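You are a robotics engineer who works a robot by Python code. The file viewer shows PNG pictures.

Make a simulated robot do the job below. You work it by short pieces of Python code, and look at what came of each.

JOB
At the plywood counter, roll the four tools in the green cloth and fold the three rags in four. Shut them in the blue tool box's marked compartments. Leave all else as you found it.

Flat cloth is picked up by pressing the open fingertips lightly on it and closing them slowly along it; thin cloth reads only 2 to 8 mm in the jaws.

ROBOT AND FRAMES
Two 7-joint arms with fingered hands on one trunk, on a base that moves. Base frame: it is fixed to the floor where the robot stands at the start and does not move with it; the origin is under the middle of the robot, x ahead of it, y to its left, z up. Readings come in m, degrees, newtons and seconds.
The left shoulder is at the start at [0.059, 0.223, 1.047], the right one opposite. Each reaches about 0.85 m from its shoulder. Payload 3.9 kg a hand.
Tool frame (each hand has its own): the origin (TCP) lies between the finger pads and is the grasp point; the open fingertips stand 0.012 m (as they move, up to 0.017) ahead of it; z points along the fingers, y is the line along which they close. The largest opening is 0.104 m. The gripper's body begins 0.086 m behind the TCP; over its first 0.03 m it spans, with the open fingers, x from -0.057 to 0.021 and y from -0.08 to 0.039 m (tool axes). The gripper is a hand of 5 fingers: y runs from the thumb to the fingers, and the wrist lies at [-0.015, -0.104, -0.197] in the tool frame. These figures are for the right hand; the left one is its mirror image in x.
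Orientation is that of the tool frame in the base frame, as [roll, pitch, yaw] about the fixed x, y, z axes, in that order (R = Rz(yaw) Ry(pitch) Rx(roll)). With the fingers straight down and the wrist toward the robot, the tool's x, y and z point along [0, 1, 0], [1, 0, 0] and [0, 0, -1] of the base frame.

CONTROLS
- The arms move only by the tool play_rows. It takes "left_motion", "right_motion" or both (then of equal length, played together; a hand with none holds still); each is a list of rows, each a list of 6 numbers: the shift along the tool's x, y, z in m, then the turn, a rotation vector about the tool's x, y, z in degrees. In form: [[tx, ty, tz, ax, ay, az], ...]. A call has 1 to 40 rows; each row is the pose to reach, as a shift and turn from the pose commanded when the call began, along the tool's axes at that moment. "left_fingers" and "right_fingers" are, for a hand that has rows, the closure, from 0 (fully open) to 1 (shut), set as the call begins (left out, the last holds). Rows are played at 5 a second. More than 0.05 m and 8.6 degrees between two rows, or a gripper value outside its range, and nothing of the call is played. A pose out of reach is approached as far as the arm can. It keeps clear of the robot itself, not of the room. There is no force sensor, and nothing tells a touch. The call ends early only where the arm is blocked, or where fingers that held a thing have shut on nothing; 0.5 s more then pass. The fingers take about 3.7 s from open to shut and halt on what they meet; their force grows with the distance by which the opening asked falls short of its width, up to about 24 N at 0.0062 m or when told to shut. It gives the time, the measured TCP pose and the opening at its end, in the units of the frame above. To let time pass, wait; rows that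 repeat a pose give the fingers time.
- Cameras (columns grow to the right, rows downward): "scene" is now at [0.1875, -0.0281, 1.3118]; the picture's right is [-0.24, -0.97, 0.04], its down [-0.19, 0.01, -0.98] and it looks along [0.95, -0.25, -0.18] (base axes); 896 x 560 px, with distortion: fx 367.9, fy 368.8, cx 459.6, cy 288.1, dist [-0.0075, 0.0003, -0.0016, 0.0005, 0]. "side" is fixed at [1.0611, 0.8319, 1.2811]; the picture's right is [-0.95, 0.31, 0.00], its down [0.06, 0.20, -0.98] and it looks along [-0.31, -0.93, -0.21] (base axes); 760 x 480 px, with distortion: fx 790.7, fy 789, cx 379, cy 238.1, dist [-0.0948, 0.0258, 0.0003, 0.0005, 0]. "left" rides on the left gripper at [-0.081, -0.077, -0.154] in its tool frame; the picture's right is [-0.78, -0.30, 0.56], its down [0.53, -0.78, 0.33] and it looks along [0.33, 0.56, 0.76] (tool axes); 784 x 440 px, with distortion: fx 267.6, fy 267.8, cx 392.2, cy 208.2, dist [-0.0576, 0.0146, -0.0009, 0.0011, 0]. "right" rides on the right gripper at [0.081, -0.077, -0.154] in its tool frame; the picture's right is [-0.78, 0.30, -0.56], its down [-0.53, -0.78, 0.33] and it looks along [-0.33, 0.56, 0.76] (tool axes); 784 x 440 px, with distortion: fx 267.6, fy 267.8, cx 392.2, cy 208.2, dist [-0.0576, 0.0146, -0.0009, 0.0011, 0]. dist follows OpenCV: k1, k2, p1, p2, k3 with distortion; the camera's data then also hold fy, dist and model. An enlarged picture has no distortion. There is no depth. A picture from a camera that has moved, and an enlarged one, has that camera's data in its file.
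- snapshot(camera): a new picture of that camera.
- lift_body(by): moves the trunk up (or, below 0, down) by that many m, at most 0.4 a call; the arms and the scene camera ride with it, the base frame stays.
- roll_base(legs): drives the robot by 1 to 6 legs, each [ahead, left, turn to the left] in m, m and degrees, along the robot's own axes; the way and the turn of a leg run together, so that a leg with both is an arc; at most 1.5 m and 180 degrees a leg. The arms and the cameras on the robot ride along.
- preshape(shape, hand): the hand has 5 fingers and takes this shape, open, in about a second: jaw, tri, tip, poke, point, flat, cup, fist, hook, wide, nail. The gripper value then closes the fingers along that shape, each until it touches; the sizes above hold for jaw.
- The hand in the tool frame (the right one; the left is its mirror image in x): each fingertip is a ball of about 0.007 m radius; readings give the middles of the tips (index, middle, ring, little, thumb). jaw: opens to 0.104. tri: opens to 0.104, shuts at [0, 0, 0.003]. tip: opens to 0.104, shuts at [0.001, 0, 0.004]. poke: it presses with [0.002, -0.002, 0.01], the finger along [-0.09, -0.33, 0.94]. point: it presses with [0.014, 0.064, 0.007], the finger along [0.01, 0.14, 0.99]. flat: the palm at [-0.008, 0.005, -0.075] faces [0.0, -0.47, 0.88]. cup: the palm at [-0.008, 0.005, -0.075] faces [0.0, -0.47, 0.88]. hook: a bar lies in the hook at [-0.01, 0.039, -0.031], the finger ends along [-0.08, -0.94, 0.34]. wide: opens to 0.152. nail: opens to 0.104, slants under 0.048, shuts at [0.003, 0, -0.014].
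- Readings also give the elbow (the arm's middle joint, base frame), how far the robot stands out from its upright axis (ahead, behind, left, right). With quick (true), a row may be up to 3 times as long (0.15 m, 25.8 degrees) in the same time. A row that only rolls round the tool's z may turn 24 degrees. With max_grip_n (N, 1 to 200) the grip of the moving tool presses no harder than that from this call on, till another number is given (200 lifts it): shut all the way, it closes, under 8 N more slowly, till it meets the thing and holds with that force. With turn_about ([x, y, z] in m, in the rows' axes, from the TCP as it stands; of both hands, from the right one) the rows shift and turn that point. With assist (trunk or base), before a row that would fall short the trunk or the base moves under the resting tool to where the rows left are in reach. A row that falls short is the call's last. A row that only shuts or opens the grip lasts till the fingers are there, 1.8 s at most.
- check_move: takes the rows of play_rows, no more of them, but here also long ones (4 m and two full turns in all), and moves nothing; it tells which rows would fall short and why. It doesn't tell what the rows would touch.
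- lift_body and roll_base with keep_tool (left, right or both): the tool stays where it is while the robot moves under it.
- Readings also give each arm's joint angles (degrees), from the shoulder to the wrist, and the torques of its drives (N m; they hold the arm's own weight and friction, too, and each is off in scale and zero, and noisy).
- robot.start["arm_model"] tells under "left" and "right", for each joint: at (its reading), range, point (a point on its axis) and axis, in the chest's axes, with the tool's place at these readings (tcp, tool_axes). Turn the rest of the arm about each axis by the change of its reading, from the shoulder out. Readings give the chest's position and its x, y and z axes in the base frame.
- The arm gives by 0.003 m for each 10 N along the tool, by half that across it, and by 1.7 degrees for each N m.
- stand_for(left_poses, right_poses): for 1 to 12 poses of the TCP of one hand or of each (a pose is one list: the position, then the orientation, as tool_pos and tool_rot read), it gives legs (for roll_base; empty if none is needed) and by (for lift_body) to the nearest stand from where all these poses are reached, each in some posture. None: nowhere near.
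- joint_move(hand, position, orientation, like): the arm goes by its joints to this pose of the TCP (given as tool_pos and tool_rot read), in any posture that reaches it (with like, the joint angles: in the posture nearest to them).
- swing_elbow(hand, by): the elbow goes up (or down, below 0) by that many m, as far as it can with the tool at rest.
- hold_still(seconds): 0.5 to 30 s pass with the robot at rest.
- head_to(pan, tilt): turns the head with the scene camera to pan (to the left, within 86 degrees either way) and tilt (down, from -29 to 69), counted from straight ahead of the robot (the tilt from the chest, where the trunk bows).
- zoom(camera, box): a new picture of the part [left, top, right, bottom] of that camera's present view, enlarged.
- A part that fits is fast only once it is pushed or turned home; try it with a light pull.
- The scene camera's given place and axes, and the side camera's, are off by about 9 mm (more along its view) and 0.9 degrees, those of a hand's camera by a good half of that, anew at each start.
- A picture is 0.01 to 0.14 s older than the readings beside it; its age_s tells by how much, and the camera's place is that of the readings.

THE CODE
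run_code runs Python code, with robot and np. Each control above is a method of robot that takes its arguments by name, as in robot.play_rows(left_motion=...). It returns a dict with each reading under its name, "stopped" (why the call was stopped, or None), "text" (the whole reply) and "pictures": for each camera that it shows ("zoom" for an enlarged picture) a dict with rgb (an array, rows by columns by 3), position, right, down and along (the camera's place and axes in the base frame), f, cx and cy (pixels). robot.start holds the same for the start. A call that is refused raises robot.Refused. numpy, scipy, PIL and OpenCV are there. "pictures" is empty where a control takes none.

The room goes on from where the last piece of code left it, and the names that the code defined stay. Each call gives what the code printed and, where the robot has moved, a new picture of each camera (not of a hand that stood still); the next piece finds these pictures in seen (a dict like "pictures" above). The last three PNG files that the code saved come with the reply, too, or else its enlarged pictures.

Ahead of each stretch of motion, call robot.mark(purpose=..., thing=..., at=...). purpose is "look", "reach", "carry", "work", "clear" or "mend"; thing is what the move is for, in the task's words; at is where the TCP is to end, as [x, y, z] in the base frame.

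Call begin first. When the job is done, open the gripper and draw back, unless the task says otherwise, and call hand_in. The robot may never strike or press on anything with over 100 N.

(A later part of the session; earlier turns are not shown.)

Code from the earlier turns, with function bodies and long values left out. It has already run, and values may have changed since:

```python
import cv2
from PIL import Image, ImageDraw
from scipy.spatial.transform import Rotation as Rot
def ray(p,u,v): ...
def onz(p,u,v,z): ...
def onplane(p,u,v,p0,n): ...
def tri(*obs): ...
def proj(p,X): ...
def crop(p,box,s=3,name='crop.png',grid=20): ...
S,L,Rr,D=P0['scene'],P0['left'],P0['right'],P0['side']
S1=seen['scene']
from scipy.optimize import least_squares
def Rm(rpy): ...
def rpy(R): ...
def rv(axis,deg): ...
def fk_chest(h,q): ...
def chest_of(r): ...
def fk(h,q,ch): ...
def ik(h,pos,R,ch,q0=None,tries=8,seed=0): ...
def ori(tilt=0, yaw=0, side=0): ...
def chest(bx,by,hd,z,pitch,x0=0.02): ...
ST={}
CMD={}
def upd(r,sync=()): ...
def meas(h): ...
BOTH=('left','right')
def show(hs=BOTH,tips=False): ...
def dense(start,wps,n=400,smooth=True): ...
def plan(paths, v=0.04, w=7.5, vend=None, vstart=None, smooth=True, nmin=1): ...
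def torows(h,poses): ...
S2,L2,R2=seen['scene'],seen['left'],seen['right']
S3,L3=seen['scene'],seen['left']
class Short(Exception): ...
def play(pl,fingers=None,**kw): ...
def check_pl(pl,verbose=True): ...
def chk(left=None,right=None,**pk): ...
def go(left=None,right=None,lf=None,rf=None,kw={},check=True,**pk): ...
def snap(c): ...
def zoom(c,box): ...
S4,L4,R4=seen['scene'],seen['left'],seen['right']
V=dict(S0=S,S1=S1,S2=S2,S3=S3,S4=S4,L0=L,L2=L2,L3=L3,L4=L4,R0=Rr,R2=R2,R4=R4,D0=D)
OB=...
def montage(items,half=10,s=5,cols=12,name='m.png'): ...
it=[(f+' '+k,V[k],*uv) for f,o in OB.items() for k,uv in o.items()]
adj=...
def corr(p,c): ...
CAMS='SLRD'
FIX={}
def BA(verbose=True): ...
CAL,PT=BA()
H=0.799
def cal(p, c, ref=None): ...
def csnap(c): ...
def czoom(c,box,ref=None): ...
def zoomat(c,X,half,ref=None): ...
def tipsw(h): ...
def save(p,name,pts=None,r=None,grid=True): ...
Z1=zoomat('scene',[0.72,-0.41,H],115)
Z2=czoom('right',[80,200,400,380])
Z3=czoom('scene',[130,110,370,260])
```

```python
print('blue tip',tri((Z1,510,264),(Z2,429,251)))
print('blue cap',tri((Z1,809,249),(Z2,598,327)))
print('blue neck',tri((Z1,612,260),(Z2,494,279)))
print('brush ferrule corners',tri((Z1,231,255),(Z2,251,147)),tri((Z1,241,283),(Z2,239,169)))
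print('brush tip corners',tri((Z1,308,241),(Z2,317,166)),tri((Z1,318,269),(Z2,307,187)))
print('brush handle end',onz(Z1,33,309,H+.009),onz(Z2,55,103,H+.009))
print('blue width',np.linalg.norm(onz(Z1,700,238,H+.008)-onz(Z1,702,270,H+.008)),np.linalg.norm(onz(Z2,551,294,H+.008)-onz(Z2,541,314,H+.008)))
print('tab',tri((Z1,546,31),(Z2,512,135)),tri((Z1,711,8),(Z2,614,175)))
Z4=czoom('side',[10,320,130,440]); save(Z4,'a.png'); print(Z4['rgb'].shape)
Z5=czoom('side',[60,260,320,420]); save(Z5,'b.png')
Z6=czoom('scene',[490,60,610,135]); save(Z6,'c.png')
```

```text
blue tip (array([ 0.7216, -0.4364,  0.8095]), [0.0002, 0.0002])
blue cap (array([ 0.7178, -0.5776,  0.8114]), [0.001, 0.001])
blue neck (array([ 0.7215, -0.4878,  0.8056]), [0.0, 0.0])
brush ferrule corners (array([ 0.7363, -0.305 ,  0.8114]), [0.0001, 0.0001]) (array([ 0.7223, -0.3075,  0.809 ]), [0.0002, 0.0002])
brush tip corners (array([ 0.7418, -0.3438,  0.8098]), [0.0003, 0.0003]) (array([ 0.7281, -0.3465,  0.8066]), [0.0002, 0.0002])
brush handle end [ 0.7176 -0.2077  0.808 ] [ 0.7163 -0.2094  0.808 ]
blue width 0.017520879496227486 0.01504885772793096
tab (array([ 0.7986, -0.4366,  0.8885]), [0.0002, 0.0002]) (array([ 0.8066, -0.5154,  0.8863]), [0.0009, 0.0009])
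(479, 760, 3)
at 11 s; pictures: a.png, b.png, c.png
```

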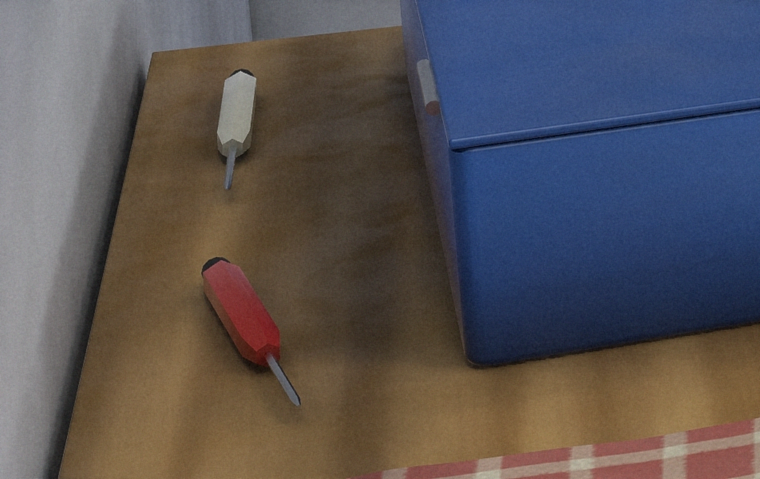

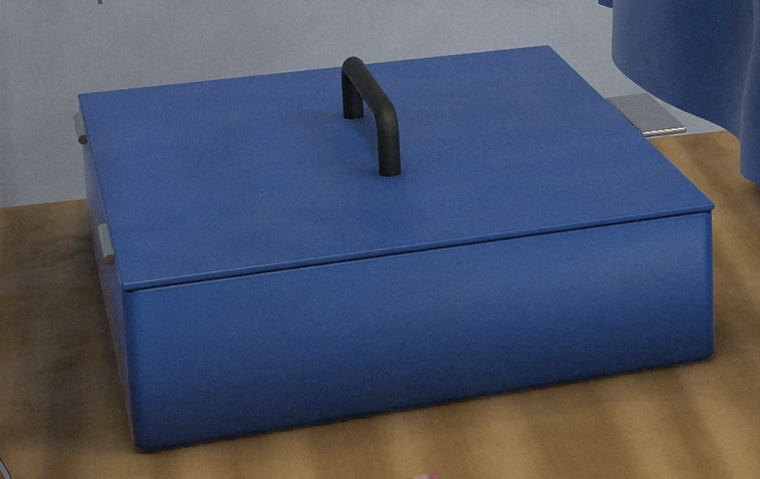

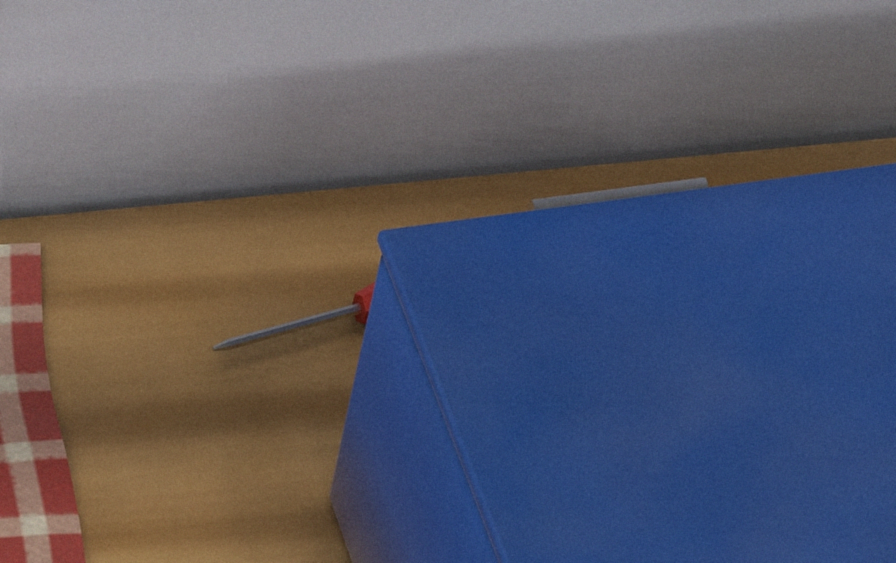

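```python
H=0.800
print('red tip',tri((Z4,299,404),(Z6,212,349)),'neck',tri((Z4,269,355),(Z6,358,308)))
for n,u,v,z in [('red cap',214,268,H+.008),('red neck',269,355,H+.008),('red tip',299,404,H+.008),('white cap',241,80,H+.008),('white neck',233,149,H+.008),('white tip',227,189,H+.008),('back right',153,52,H),('back edge',60,470,H),('right edge',400,27,H),('box BL bottom',468,366,H),('box back bottom far',403,60,H)]:
    print(n,onz(Z4,u,v,z))
print('back edge scene',onz(Z6,0,217,H),onz(Z6,890,139,H))
print('hinge L',tri((Z5,109,257),(Z6,532,203)),tri((Z5,103,226),(Z6,707,181)))
def line_yaw(a,b):
    d=np.array(b)[:2]-np.array(a)[:2]; 
    if d[1]<0: d=-d
    return np.degrees(np.arctan2(-d[0],d[1]))
print(line_yaw([0.7216,-0.4364],[0.7178,-0.5776]),line_yaw([0.717,-0.208],[0.735,-0.345]))
Rb=ori(0,-1.5)
chk(right=[([0.72,-0.515,0.90],Rb),([0.72,-0.515,0.82],Rb)])
```

```text
red tip (array([ 1.1662, -0.2395,  0.8058]), [0.0004, 0.0004]) neck (array([ 1.1798, -0.2875,  0.8054]), [0.0008, 0.0008])
red cap [ 1.205  -0.3706  0.808 ]
red neck [ 1.1785 -0.2797  0.808 ]
red tip [ 1.1654 -0.2336  0.808 ]
white cap [ 1.2139 -0.5986  0.808 ]
white neck [ 1.2095 -0.5058  0.808 ]
white tip [ 1.2077 -0.4572  0.808 ]
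back right [ 1.2597 -0.6776  0.8   ]
back edge [ 1.2404 -0.2219  0.8   ]
right edge [ 1.1496 -0.6825  0.8   ]
box BL bottom [ 1.1109 -0.267   0.8   ]
box back bottom far [ 1.1464 -0.6305  0.8   ]
back edge scene [ 1.2389 -0.1817  0.8   ] [ 1.2499 -0.4767  0.8   ]
hinge L (array([ 1.1191, -0.3109,  0.8868]), [0.0007, 0.0007]) (array([ 1.1235, -0.3612,  0.8868]), [0.0008, 0.0008])
-1.5415823063845564 7.485038950373343
check 11 rows: every row is in reach
at 11 s; pictures: scene, side
```

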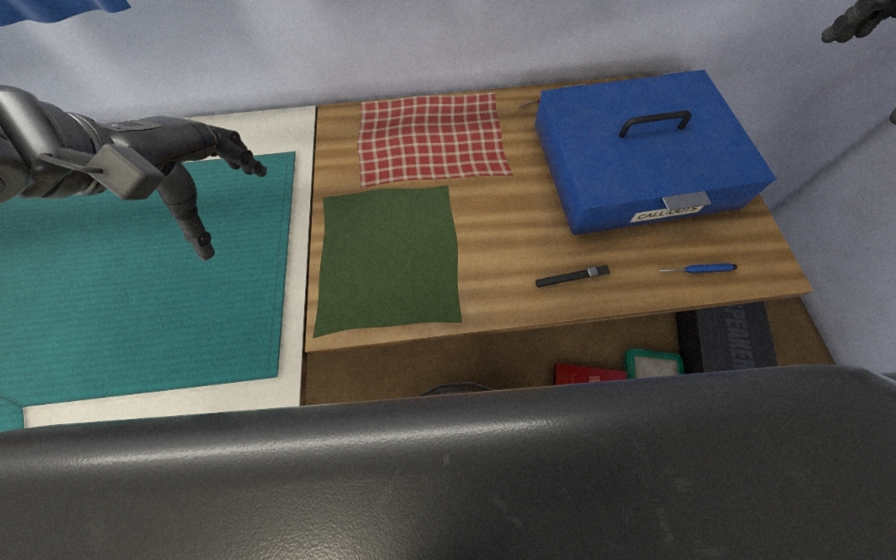

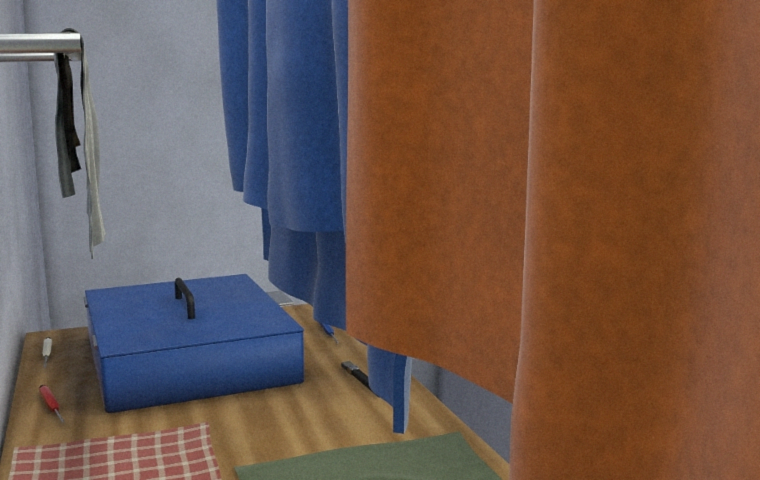

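```python
robot.mark(purpose='reach',thing='blue screwdriver',at=[0.72,-0.525,0.818])
go(right=[([0.722,-0.52,0.95],Rb),([0.72,-0.525,0.85],Rb)],rf=0.58,v=0.03)
show(('right',),True); print(ST['right_fingertips'])
Z=zoomat('right',[0.72,-0.52,0.82],130); save(Z,'a.png',np.r_[tipsw('right'),[[0.7216,-0.4364,.808],[0.7178,-0.5776,.808],[0.7215,-0.4878,.808]]])
```

```text
t=14.5 stopped=None base=[0.3858, -0.0411, 0.1] chest=[0.3601, -0.041, 1.2384]
 right pos=[0.7167, -0.5253, 0.8508] rot=[-179.9, -0.1, 88.6] gap=0.0429 err=[-3.3 -0.3  0.8] 0.2deg q=[39.3, 96.0, -81.5, 109.9, 36.0, -18.0, 57.3] elbow=[0.394, -0.591, 1.252]
   tips=[[0.7446, -0.5204, 0.8472], [0.7452, -0.5366, 0.8473], [0.7446, -0.5531, 0.8504], [0.7479, -0.569, 0.8626], [0.6872, -0.5245, 0.8484]] tq=[6.75, 13.12, 4.54, -0.34, -0.21, 0.37, 0.1]
[[0.0056, 0.0278, 0.0036], [-0.0106, 0.0288, 0.0034], [-0.0271, 0.0286, 0.0003], [-0.0429, 0.0322, -0.0119], [0.0001, -0.0295, 0.0025]]
at 14 s; pictures: scene, right, left, side, a.png
```

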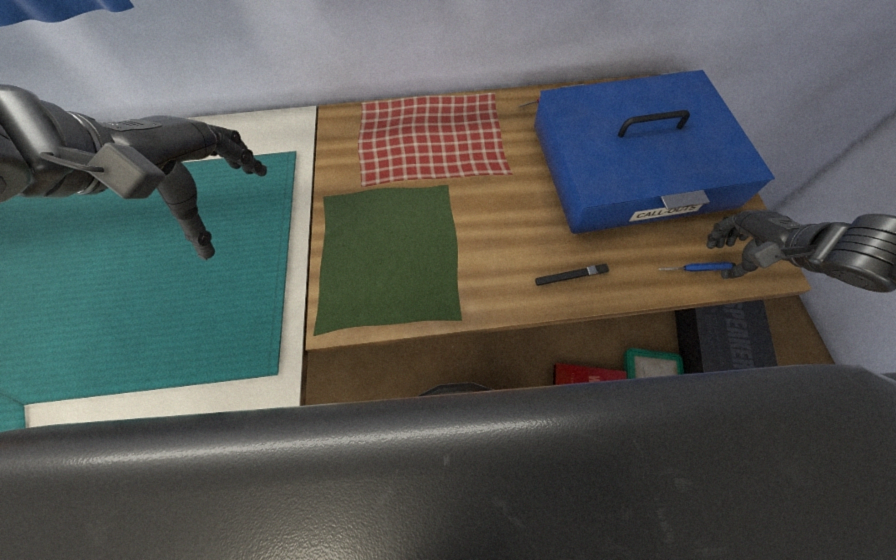

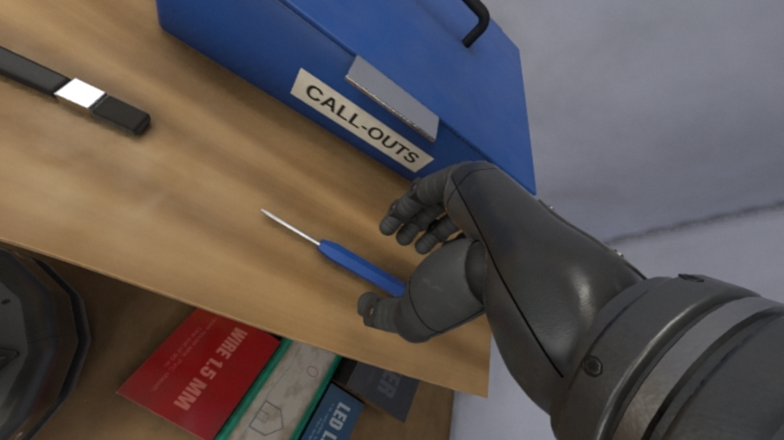

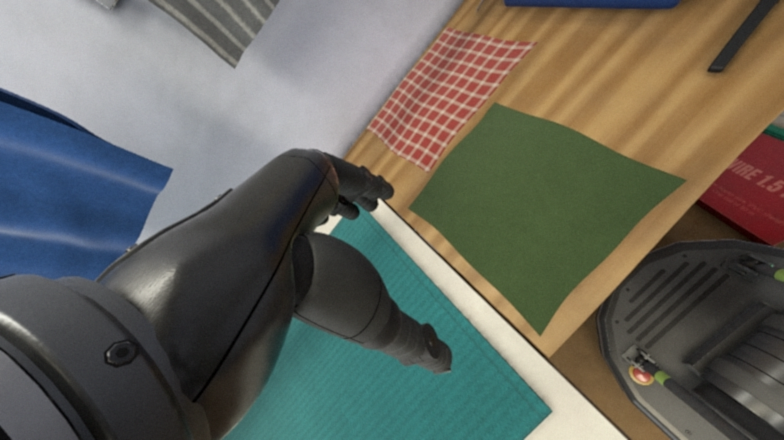

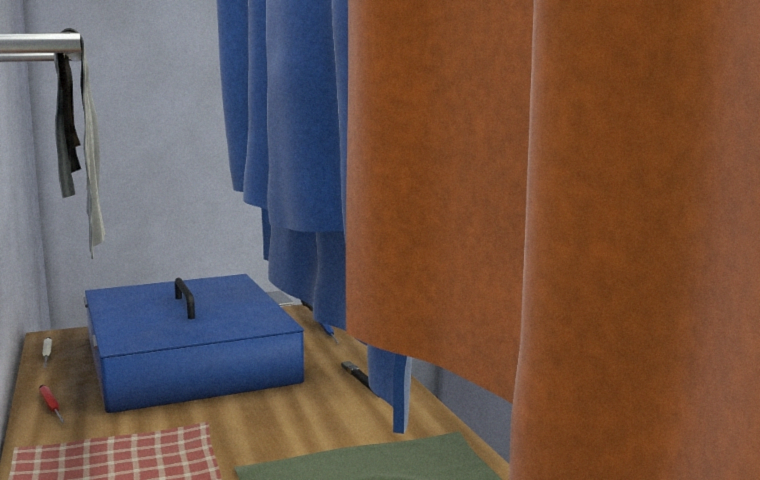

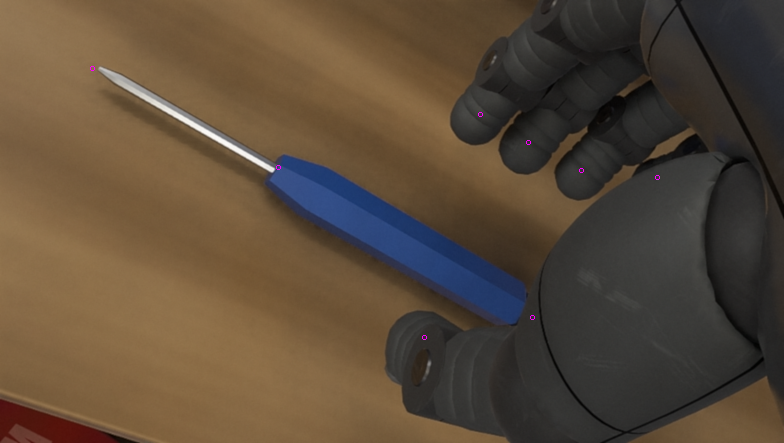

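```python
def sync(hs=BOTH):
    for h in hs: CMD[h]=meas(h)
def hold(hs,n=1,f=None,**kw):
    hs=(hs,) if isinstance(hs,str) else hs
    return play({h:[CMD[h]]*n for h in hs},None if f is None else {h:f for h in hs},**kw)
def jac(h):
    ch=chest_of(ST); q=np.array(ST[h+'_joint angles'],float); p,R,_=fk(h,q,ch); J=np.zeros((3,7))
    for i in range(7):
        d=q.copy(); d[i]+=0.01; J[:,i]=(fk(h,d,ch)[0]-p)/np.radians(0.01)
    return J
def force(h,t0):
    # force on the hand from the change of the drive torques
    return -np.linalg.lstsq(jac(h).T,np.array(ST[h+'_joint torques'])-np.array(t0),rcond=None)[0]
sync(('right',)); t0=ST['right_joint torques']
go(right=[([0.7205,-0.525,0.812],Rb)],v=0.012,vend=0.004)
show(('right',),True); print(force('right',t0))
hold('right',1,1.0,max_grip_n=12); show(('right',),True); print(force('right',t0))
```

```text
t=15.8 stopped=None base=[0.3858, -0.0411, 0.1] chest=[0.3601, -0.041, 1.2383]
 right pos=[0.7203, -0.525, 0.8122] rot=[179.6, -0.1, 88.5] gap=0.0429 err=[-0.2  0.   0.2] 0.4deg q=[38.9, 90.8, -85.6, 104.9, 20.7, -15.9, 71.2] elbow=[0.412, -0.591, 1.2279]
   tips=[[0.7483, -0.5201, 0.8088], [0.7488, -0.5363, 0.809], [0.7482, -0.5528, 0.8121], [0.7513, -0.5687, 0.8242], [0.6908, -0.5241, 0.8095]] tq=[6.17, 12.56, 4.31, -0.5, -0.22, 0.34, 0.05]
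[-0.7358  0.026   2.2271]
t=18.2 stopped=None base=[0.3858, -0.0411, 0.1] chest=[0.36, -0.0408, 1.2384]
 right pos=[0.7208, -0.5244, 0.8133] rot=[179.5, -0.1, 88.5] gap=0.0063 err=[0.3 0.6 1.3] 0.5deg q=[38.9, 90.9, -85.4, 105.0, 21.1, -16.0, 70.9] elbow=[0.412, -0.591, 1.2279]
   tips=[[0.7342, -0.5192, 0.8089], [0.7321, -0.5355, 0.809], [0.7275, -0.5521, 0.8126], [0.7275, -0.567, 0.8262], [0.7089, -0.5231, 0.8101]] tq=[5.98, 12.63, 3.96, -0.4, -0.13, 0.32, 0.06]
[-0.0193 -0.1019  2.1179]
at 18 s; pictures: scene, right, side
```

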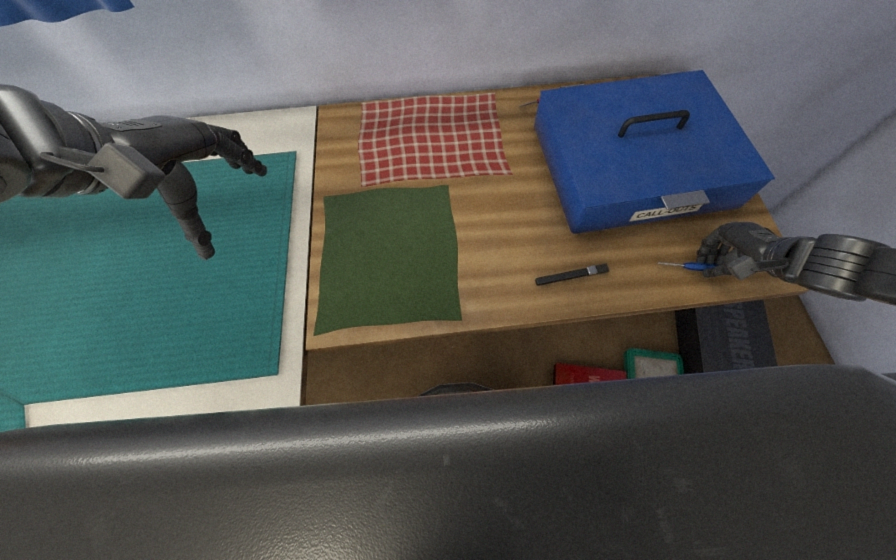

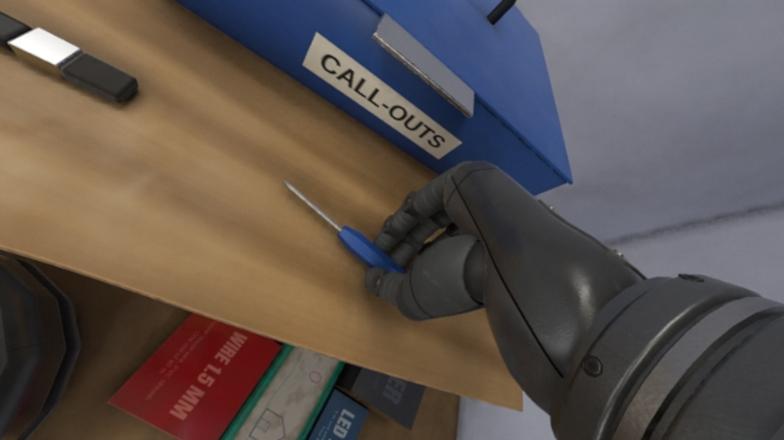

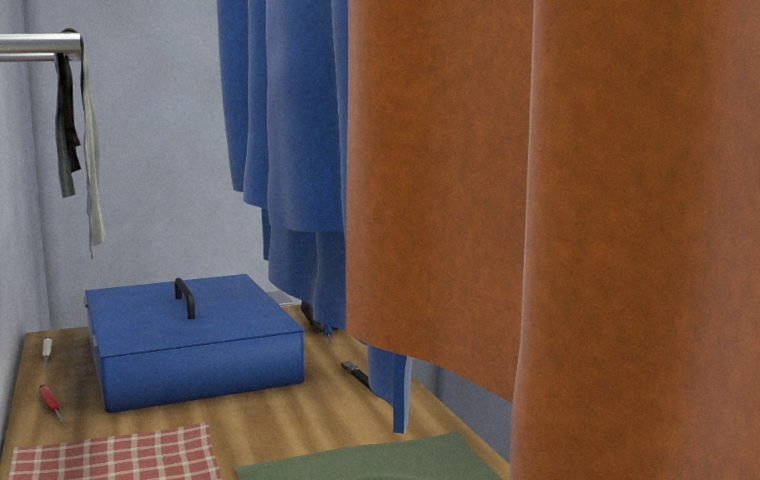

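```python
robot.mark(purpose='carry',thing='blue screwdriver',at=[0.697,0.055,0.816])
Rp=ori(0,2)
go(right=[([0.7205,-0.52,0.85],Rb),([0.72,-0.40,0.885],Rb),([0.70,-0.05,0.88],Rp),([0.697,0.055,0.845],Rp)],v=0.04,vstart=0.008)
show(('right',),True)
Za=zoomat('right',CMD['right'][0]+[0,0.02,0],130); save(Za,'a.png')
Zb=zoomat('scene',CMD['right'][0]+[0,0.02,0],100); save(Zb,'b.png')
```

```text
t=23.1 stopped=None base=[0.3858, -0.0411, 0.1] chest=[0.361, -0.0378, 1.2388]
 right pos=[0.6986, 0.0555, 0.8442] rot=[179.6, 0.3, 91.7] gap=0.0063 err=[ 1.6  0.5 -0.8] 0.6deg q=[45.0, 3.3, -90.4, 107.0, 7.4, -102.7, 90.6] elbow=[0.631, -0.262, 1.006]
   tips=[[0.7105, 0.0614, 0.8409], [0.7087, 0.0451, 0.8409], [0.7063, 0.0286, 0.8442], [0.7077, 0.0134, 0.8574], [0.6853, 0.0553, 0.8398]] tq=[14.41, -4.2, 4.1, 2.7, -0.83, 0.13, 0.07]
at 23 s; pictures: scene, right, side, a.png, b.png
```

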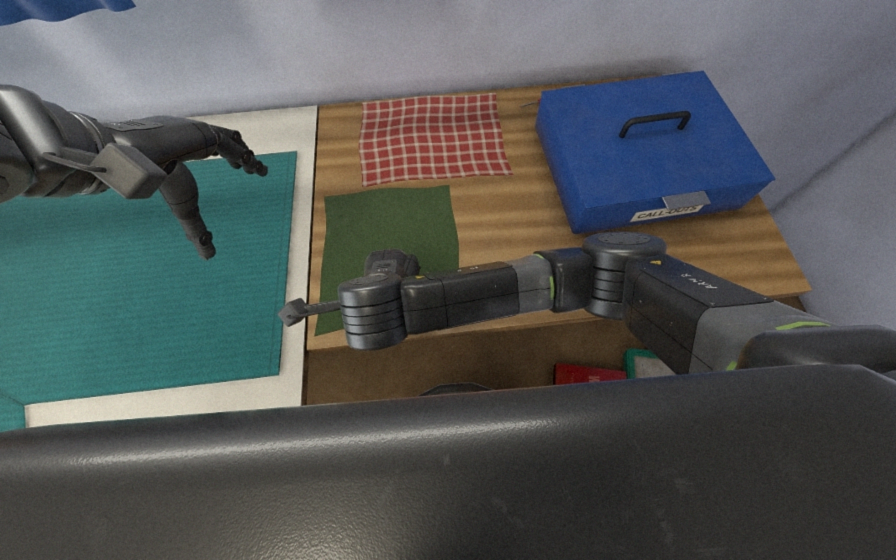

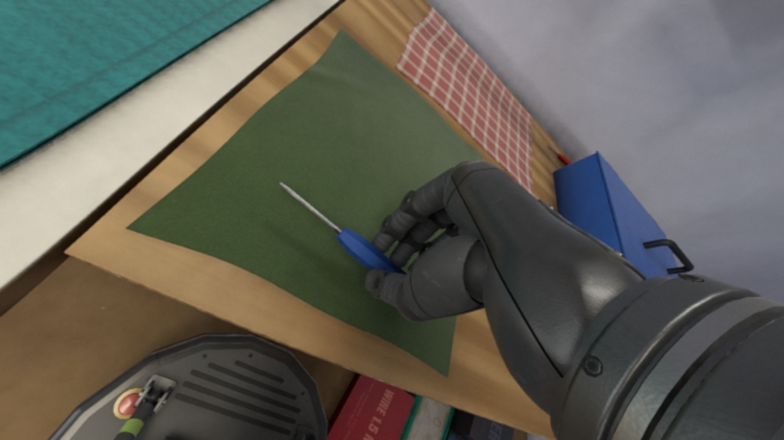

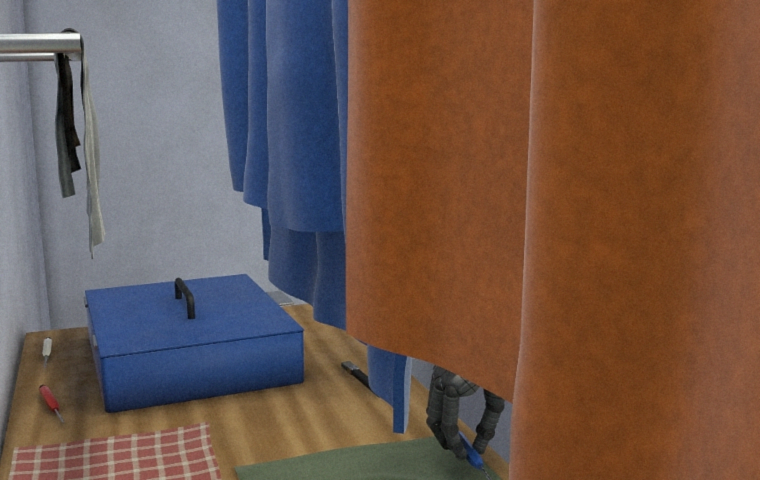

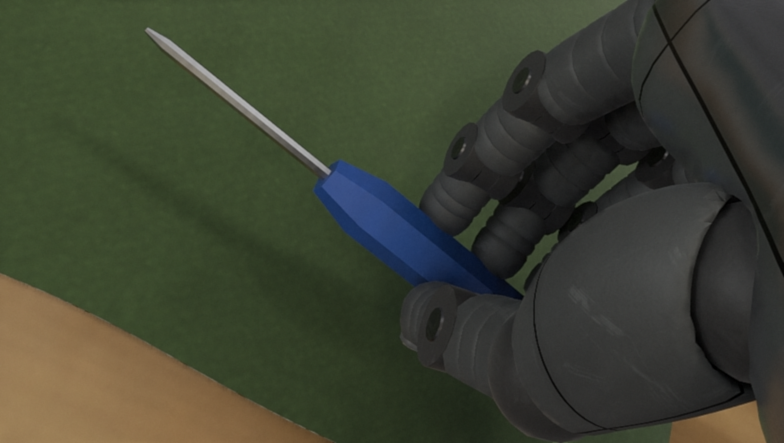

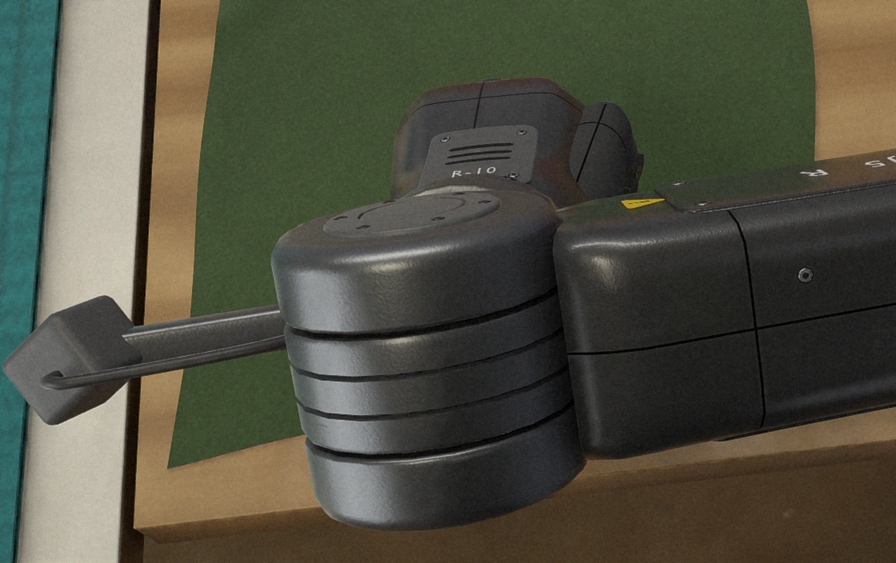

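```python
p,R=meas('right')
for dz in(-0.002,-0.005,-0.008):
    a=onz(Za,146,29,p[2]+dz); b=onz(Za,327,173,p[2]+dz); print(dz,a,b,np.linalg.norm(a-b),line_yaw(a,b))
Rc=csnap('right')
for u,v in [(127,228),(343,30),(448,377),(230,262),(330,318)]: print(onz(Rc,u,v,0.801))
```

```text
-0.002 [0.7039 0.142  0.8422] [0.6986 0.0938 0.8422] 0.04849363726323003 -6.245810563098892
-0.005 [0.7055 0.1421 0.8392] [0.7001 0.093  0.8392] 0.049423370457901954 -6.245810563098938
-0.008 [0.7071 0.1423 0.8362] [0.7016 0.0922 0.8362] 0.050353103652573894 -6.2458105630988525
[0.6476 0.195  0.801 ]
[0.9455 0.1969 0.801 ]
[ 0.6554 -0.0647  0.801 ]
[0.658  0.1392 0.801 ]
[0.656  0.0606 0.801 ]
at 23 s; pictures: none, as the robot has not moved
```

```python
Rp=ori(0,10)
go(right=[([0.695,0.052,0.825],Rp),([0.695,0.052,0.8155],Rp)],v=0.012,vend=0.005)
robot.mark(purpose='clear',thing='blue screwdriver',at=[0.695,0.052,0.86])
hold('right',1,0.70)
show(('right',),True)
robot.mark(purpose='reach',thing='brush',at=[0.7254,-0.272,0.812])
Rb=ori(0,7.5)
go(right=[([0.695,0.05,0.845],Rp),([0.705,-0.05,0.865],Rp),([0.7254,-0.255,0.86],Rb),([0.7254,-0.272,0.835],Rb)],rf=0.62,vstart=0.01)
show(('right',),True)
Za=zoomat('right',[0.726,-0.26,0.81],130); save(Za,'a.png',np.r_[tipsw('right'),[[0.717,-0.208,.809],[0.729,-0.306,.809]]])
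Zb=zoomat('scene',[0.72,0.06,0.80],100); save(Zb,'b.png')
```

```text
t=25.5 stopped=None base=[0.3858, -0.0411, 0.1] chest=[0.361, -0.038, 1.2388]
 right pos=[0.6972, 0.0524, 0.8146] rot=[179.5, 0.1, 100.0] gap=0.0322 err=[ 2.2  0.4 -0.9] 0.5deg q=[44.6, 7.0, -93.5, 106.3, 6.3, -92.7, 86.6] elbow=[0.628, -0.284, 1.003]
   tips=[[0.7188, 0.0622, 0.8113], [0.7216, 0.046, 0.8108], [0.7244, 0.0297, 0.8144], [0.7291, 0.0147, 0.8269], [0.6736, 0.0484, 0.8117]] tq=[14.52, -3.75, 4.17, 2.7, -0.81, 0.17, 0.06]
t=28.9 stopped=None base=[0.3858, -0.0411, 0.1] chest=[0.3606, -0.0401, 1.2382]
 right pos=[0.7266, -0.2709, 0.8351] rot=[179.7, 0.2, 97.4] gap=0.0392 err=[1.2 1.1 0.1] 0.4deg q=[44.7, 67.1, -86.7, 129.5, 12.2, -58.7, 77.1] elbow=[0.504, -0.557, 1.135]
   tips=[[0.7518, -0.261, 0.8311], [0.7547, -0.2777, 0.8316], [0.7563, -0.2943, 0.8357], [0.7609, -0.3097, 0.848], [0.6985, -0.2747, 0.8323]] tq=[11.09, 6.54, 4.16, 1.82, -0.66, 0.2, 0.03]
at 29 s; pictures: scene, right, side, a.png, b.png
```

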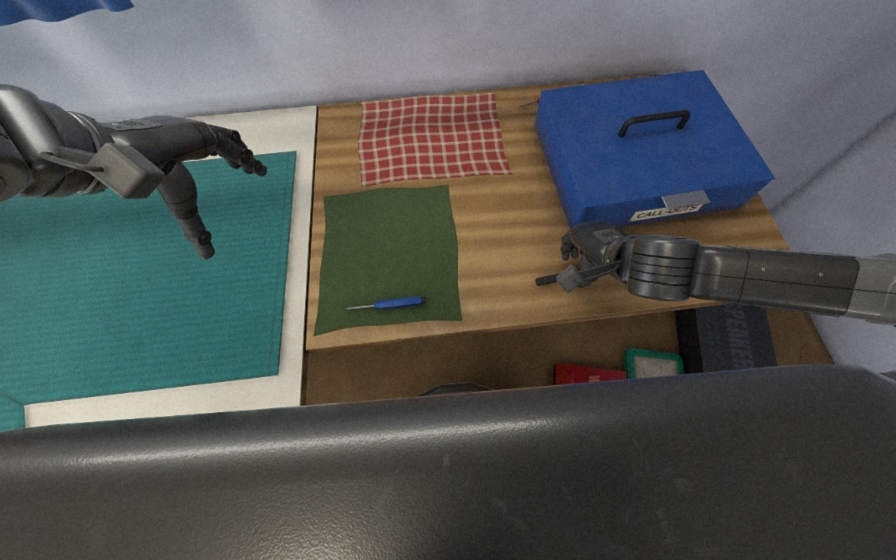

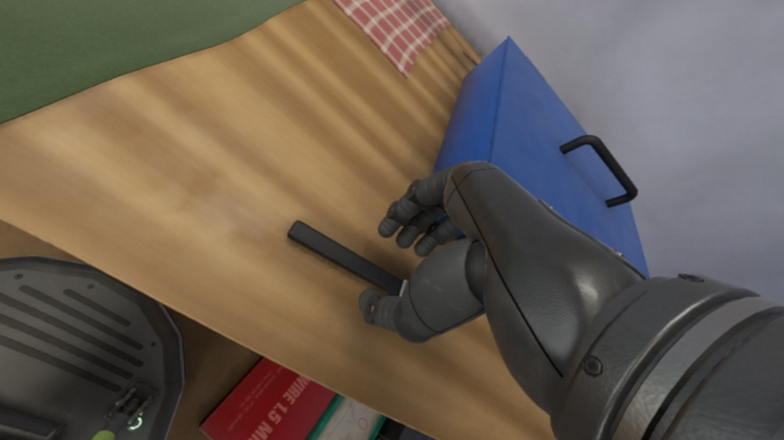

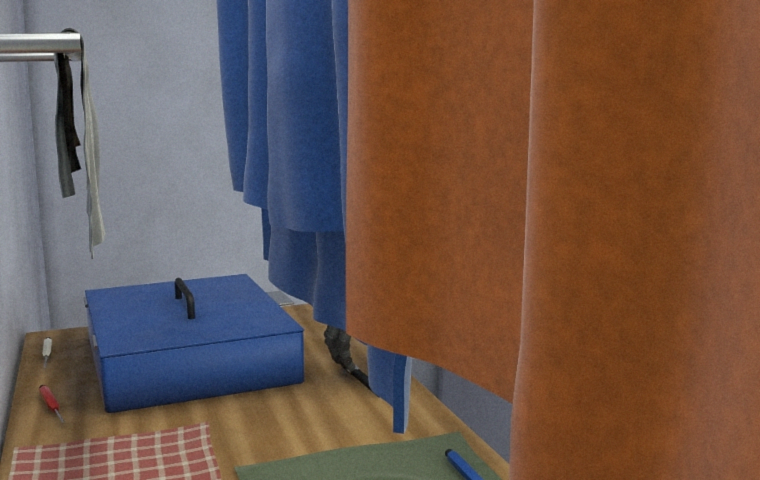

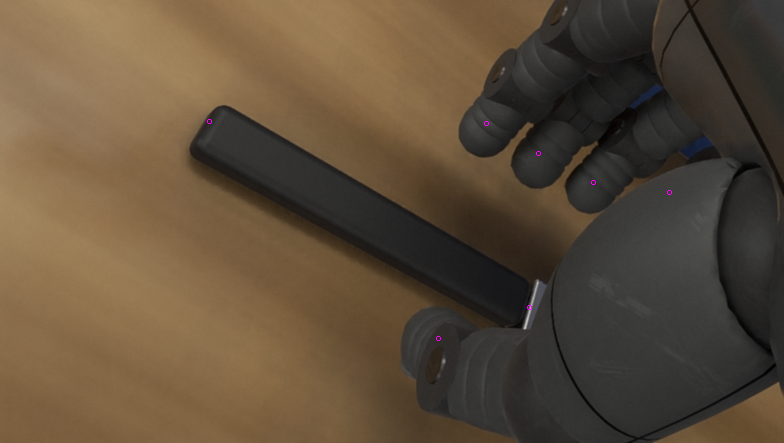

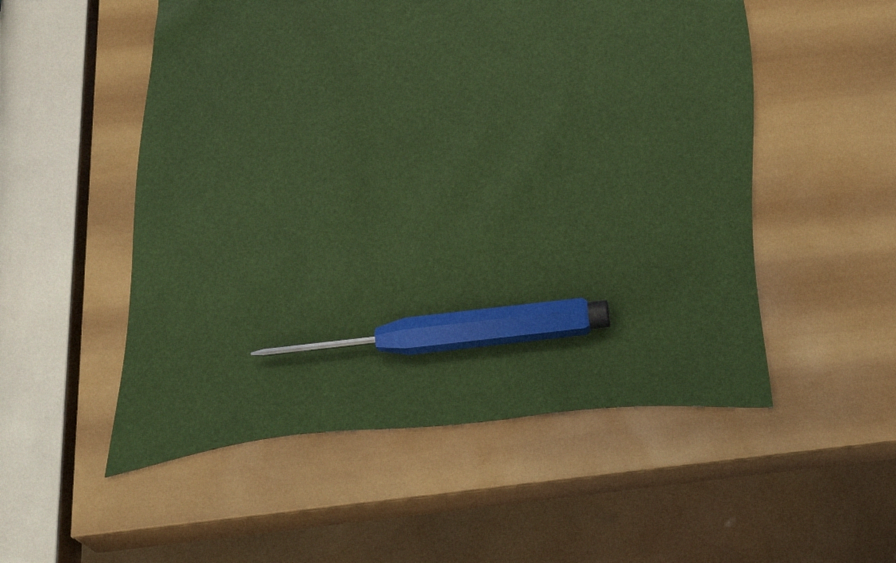

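```python
a=onz(Zb,251,353,H+.01); b=onz(Zb,608,314,H+.01); print('blue',a,b,line_yaw(a,b))
t0=ST['right_joint torques']
go(right=[([0.7245,-0.273,0.8108],Rb)],v=0.012,vend=0.004)
show(('right',),True); print(force('right',t0))
hold('right',1,1.0,max_grip_n=10); show(('right',),True); print(force('right',t0))
robot.mark(purpose='carry',thing='brush',at=[0.724,0.058,0.816])
Rp=ori(0,4)
go(right=[([0.7245,-0.27,0.835],Rb),([0.724,-0.2,0.86],Rb),([0.724,0.0,0.862],Rp),([0.724,0.058,0.84],Rp)],v=0.04,vstart=0.008)
show(('right',),True)
Za=zoomat('right',CMD['right'][0]+[0,0.02,0],150); save(Za,'a.png')
```

```text
blue [0.6908 0.1375 0.81  ] [ 0.696  -0.0041  0.81  ] 2.086072674285868
t=29.8 stopped=None base=[0.3858, -0.0411, 0.1] chest=[0.3606, -0.0401, 1.2384]
 right pos=[0.726, -0.2724, 0.8117] rot=[179.7, 0.2, 97.3] gap=0.0392 err=[1.5 0.6 0.9] 0.4deg q=[44.0, 65.6, -89.4, 126.1, 8.4, -56.4, 79.6] elbow=[0.507, -0.554, 1.128]
   tips=[[0.7512, -0.2625, 0.8077], [0.7541, -0.2793, 0.8082], [0.7556, -0.2958, 0.8123], [0.7602, -0.3112, 0.8246], [0.6979, -0.2761, 0.8089]] tq=[10.16, 7.4, 3.81, 2.38, -0.48, 0.24, 0.06]
[ 3.226   1.3405 -2.2451]
t=32.3 stopped=None base=[0.3858, -0.0411, 0.1] chest=[0.3604, -0.0401, 1.2383]
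 right pos=[0.7263, -0.2724, 0.8121] rot=[179.7, 0.2, 97.3] gap=0.007 err=[1.8 0.6 1.3] 0.4deg q=[44.0, 65.6, -89.4, 126.1, 8.6, -56.4, 79.6] elbow=[0.507, -0.553, 1.128]
   tips=[[0.7344, -0.2651, 0.8082], [0.7358, -0.2829, 0.8091], [0.737, -0.2987, 0.8131], [0.7372, -0.3142, 0.8246], [0.7109, -0.2732, 0.8092]] tq=[9.1, 7.22, 3.55, 2.13, -0.56, 0.21, 0.12]
[ 3.2327  1.008  -0.1978]
t=36.0 stopped=None base=[0.3858, -0.0411, 0.1] chest=[0.3611, -0.0379, 1.2387]
 right pos=[0.7258, 0.0587, 0.8398] rot=[179.8, 0.2, 93.7] gap=0.0067 err=[ 1.8  0.7 -0.2] 0.4deg q=[47.6, 4.0, -89.6, 103.3, 10.2, -97.1, 88.2] elbow=[0.642, -0.266, 1.016]
   tips=[[0.7343, 0.0654, 0.8359], [0.7346, 0.0476, 0.8368], [0.7349, 0.0317, 0.8408], [0.7341, 0.0163, 0.8523], [0.7104, 0.0589, 0.8369]] tq=[15.6, -4.18, 4.18, 2.24, -0.79, 0.17, 0.05]
at 36 s; pictures: scene, right, side, a.png
```

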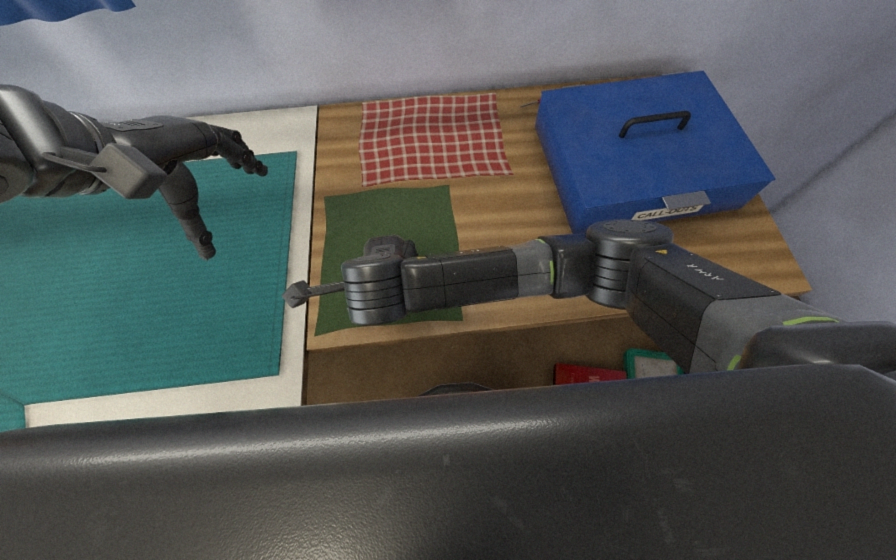

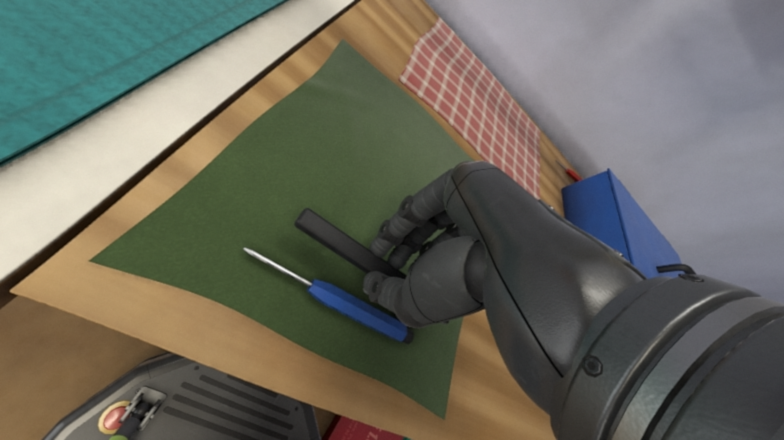

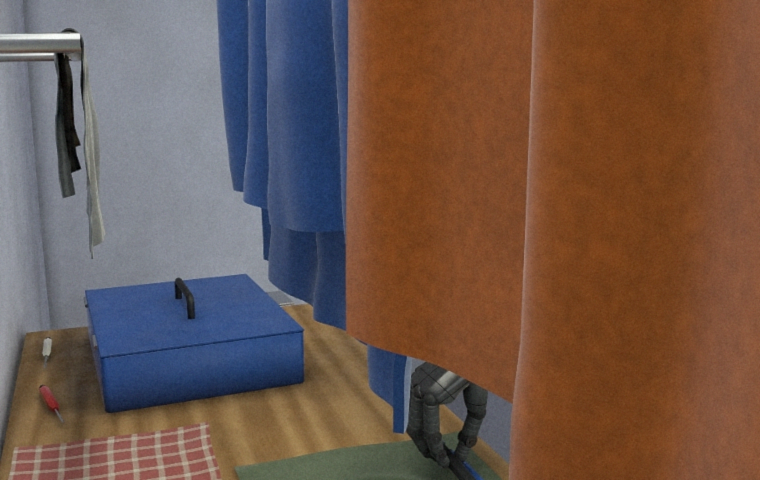

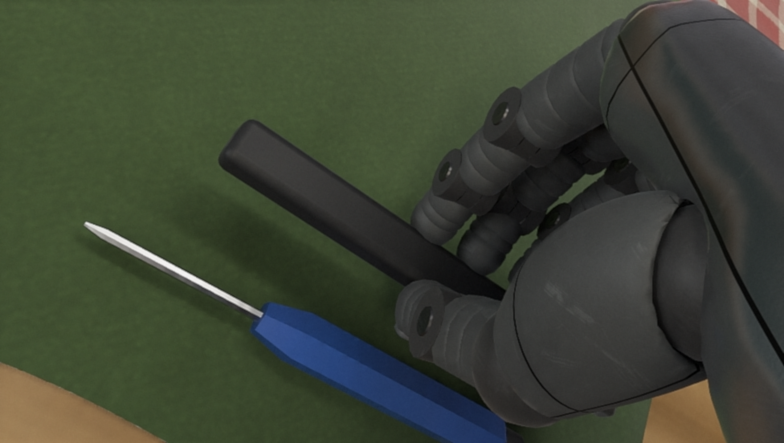

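```python
p,R=meas('right')
a=onz(Za,236,140,p[2]-0.002); b=onz(Za,420,258,p[2]-0.002); yw=line_yaw(a,b); print(a,b,yw)
Rp=ori(0,4+np.clip(2-yw,-6,6))
go(right=[([0.726,0.066,0.824],Rp),([0.726,0.066,0.8145],Rp)],v=0.012,vend=0.005)
robot.mark(purpose='clear',thing='brush',at=[0.78,-0.05,0.90])
play({'right':[(np.array([0.727,0.066,0.8145]),Rp),(np.array([0.728,0.066,0.8148]),Rp),(np.array([0.7285,0.066,0.815]),Rp)]},{'right':0.78})
show(('right',),True)
go(right=[([0.73,0.066,0.845],Rp),([0.77,-0.06,0.92],ori(0,5)),([0.80,-0.16,0.96],ori(0,5))],rf=0.64,vstart=0.01)
show(('right',))
Zb=zoomat('scene',[0.72,0.06,0.80],100); save(Zb,'b.png')
```

```text
[0.7179 0.1234 0.8378] [0.7194 0.0665 0.8378] 1.4689827370498967
t=38.1 stopped=None base=[0.3858, -0.0411, 0.1] chest=[0.3611, -0.0379, 1.2387]
 right pos=[0.7309, 0.0661, 0.815] rot=[179.9, 0.3, 94.2] gap=0.0192 err=[2.4 0.1 0. ] 0.5deg q=[46.0, 3.0, -90.7, 98.4, 8.5, -92.8, 88.0] elbow=[0.636, -0.261, 1.01]
   tips=[[0.7486, 0.0732, 0.8106], [0.7497, 0.0557, 0.8108], [0.7513, 0.0397, 0.8158], [0.7528, 0.0246, 0.8273], [0.7102, 0.0646, 0.8121]] tq=[15.76, -4.26, 3.95, 2.36, -0.82, 0.17, 0.11]
t=40.8 stopped=None base=[0.3858, -0.0411, 0.1] chest=[0.3613, -0.0394, 1.2387]
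 right pos=[0.8014, -0.1592, 0.9608] rot=[179.8, 0.2, 94.8] gap=0.0366 err=[1.4 0.8 0.8] 0.3deg q=[57.5, 42.6, -70.1, 127.0, 33.3, -89.2, 70.0] elbow=[0.618, -0.471, 1.107]
at 41 s; pictures: scene, right, side, b.png
```

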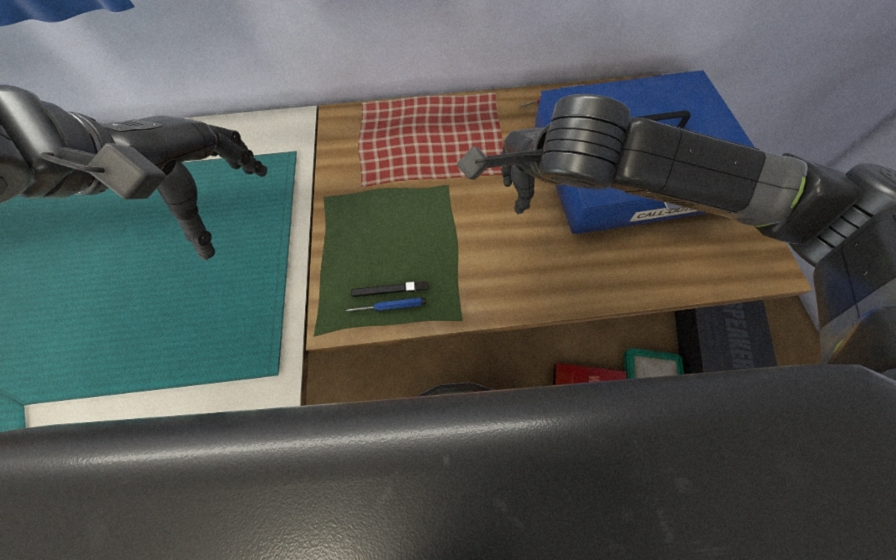

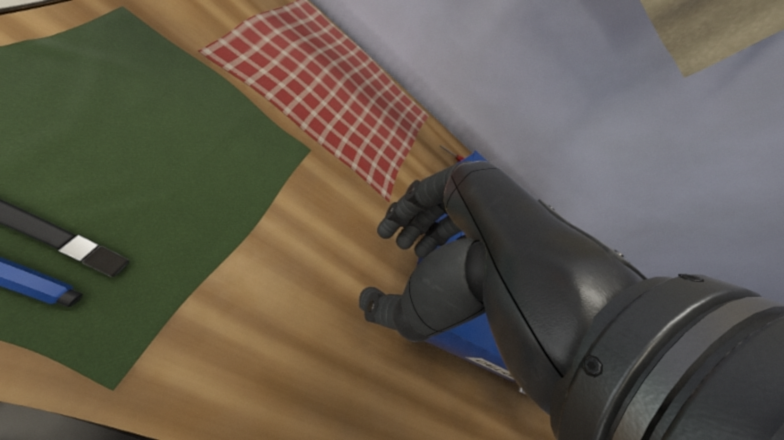

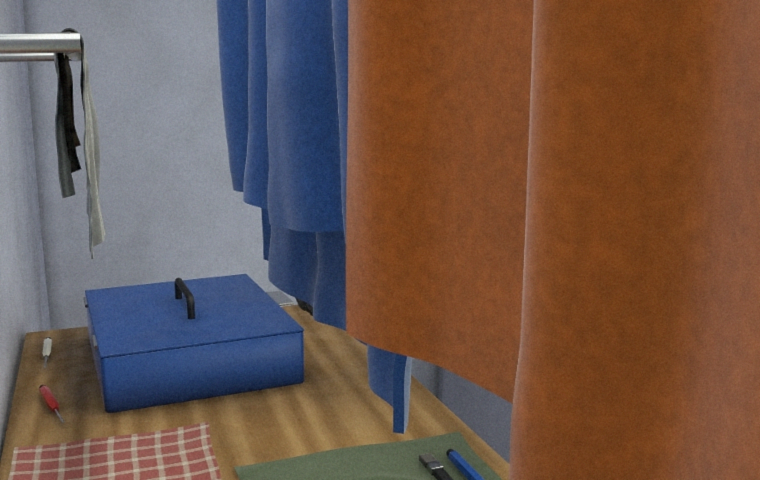

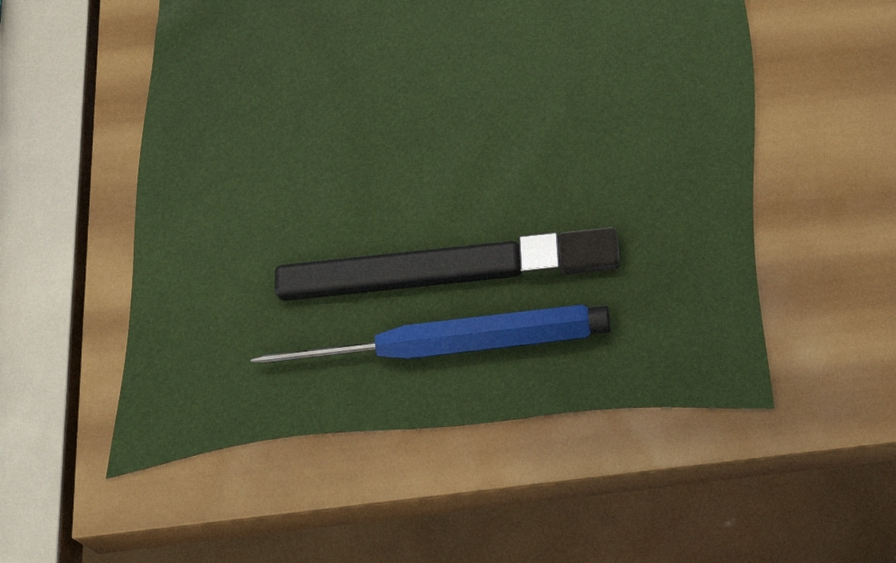

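```python
def pose6(p,R): return [float(x) for x in p]+[float(x) for x in rpy(R)]
W=([1.212,-0.552,0.812],ori(-6,-2)); RD=([1.190,-0.325,0.812],ori(-4,14))
for t,y in((0,0),(20,0),(30,0),(15,20)):
    print(t,y,robot.stand_for(right_poses=[pose6(*W),pose6(*RD),pose6([0.757,0.05,0.82],ori(t,8+y))])['text'].replace('\n',' '))
print(robot.stand_for(right_poses=[pose6(*W)])['text'])
cS4,cR4,cR2,cS3=cal(S4,'scene'),cal(R4,'right'),cal(R2,'right'),cal(S3,'scene')
print('red box corner',tri((cR4,155,384),(cR2,234,284),(cS3,545,333),(cal(S1,'scene'),541,443)))
print('red box far corner',tri((cR2,279,237),(cS3,547,271),(cal(S1,'scene'),536,364)))
for u,v in [(131,355),(118,395),(95,425),(82,439)]: print('base side',[onz(cR4,u,v,z)-[0.386,-0.041,0] for z in(0.08,0.16,0.25)])
Rc=csnap('right')
for u,v in [(0,403),(40,408),(85,432)]: print('body',[onz(Rc,u,v,z)-[0.386,-0.041,0] for z in(0.9,0.8,0.25)])
def chz(bx,by,hd,z): return chest(bx,by,hd,z,9.9+(1.053-z)*51.4,0.0225+(1.053-z)*0.255)
for z in (1.0,1.05,1.10):
    for bx in (0.48,0.50,0.52):
        ch=chz(bx,-0.065,0,z); e,q=ik('right',np.array(W[0]),W[1],ch,q0=[80,30,-80,30,90,-50,0],tries=3)
        print(z,bx,round(e,3),np.round(q))
```

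```text
0 0 legs: [[0.225, 0.0, 0.0], [0.0, 0.0, 30.0]] by: 0.0
20 0 legs: [[0.15, 0.0, 0.0], [0.0, 0.0, 15.0]] by: -0.2
30 0 legs: [[0.15, 0.0, 0.0], [0.0, 0.0, 15.0]] by: -0.2
15 20 legs: [[0.15, 0.0, 0.0], [0.0, 0.0, 15.0]] by: -0.2
legs: [[0.3, -0.075, 0.0]]
by: 0.0
red box corner (array([ 0.4535, -0.3655,  0.0316]), [0.0033, 0.0025, 0.0021, 0.0054])
red box far corner (array([ 0.7244, -0.4238,  0.0288]), [0.0003, 0.0012, 0.0012])
base side [array([ 0.1248, -0.2163,  0.08  ]), array([ 0.1353, -0.2246,  0.16  ]), array([ 0.1472, -0.234 ,  0.25  ])]
base side [array([ 0.0228, -0.256 ,  0.08  ]), array([ 0.0399, -0.2618,  0.16  ]), array([ 0.059 , -0.2684,  0.25  ])]
base side [array([-0.0516, -0.255 ,  0.08  ]), array([-0.0298, -0.2609,  0.16  ]), array([-0.0053, -0.2675,  0.25  ])]
base side [array([-0.0834, -0.2504,  0.08  ]), array([-0.0596, -0.2566,  0.16  ]), array([-0.0328, -0.2635,  0.25  ])]
body [array([0.2746, 0.0007, 0.9   ]), array([0.2476, 0.0218, 0.8   ]), array([0.099 , 0.1382, 0.25  ])]
body [array([ 0.2761, -0.0122,  0.9   ]), array([0.2497, 0.003 , 0.8   ]), array([0.1048, 0.0865, 0.25  ])]
body [array([ 0.2727, -0.0343,  0.9   ]), array([ 0.2448, -0.0293,  0.8   ]), array([ 0.0913, -0.002 ,  0.25  ])]
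1.0 0.48 0.0 [ 93.  47. -65.  43.  76. -55.  -5.]
1.0 0.5 0.0 [ 91.  52. -64.  53.  74. -56.  -0.]
1.0 0.52 0.0 [ 87.  56. -60.  60.  72. -57.   3.]
1.05 0.48 0.0 [ 89.  43. -70.  35.  82. -48. -10.]
1.05 0.5 0.0 [ 87.  49. -71.  46.  80. -48.  -3.]
1.05 0.52 0.0 [ 82.  53. -65.  55.  75. -50.   1.]
1.1 0.48 0.0 [ 85.  32. -73.  14.  95. -42. -26.]
1.1 0.5 0.0 [ 83.  43. -77.  35.  89. -40. -11.]
1.1 0.52 0.0 [ 82.  50. -78.  46.  85. -40.  -3.]
at 41 s; pictures: scene, side
```

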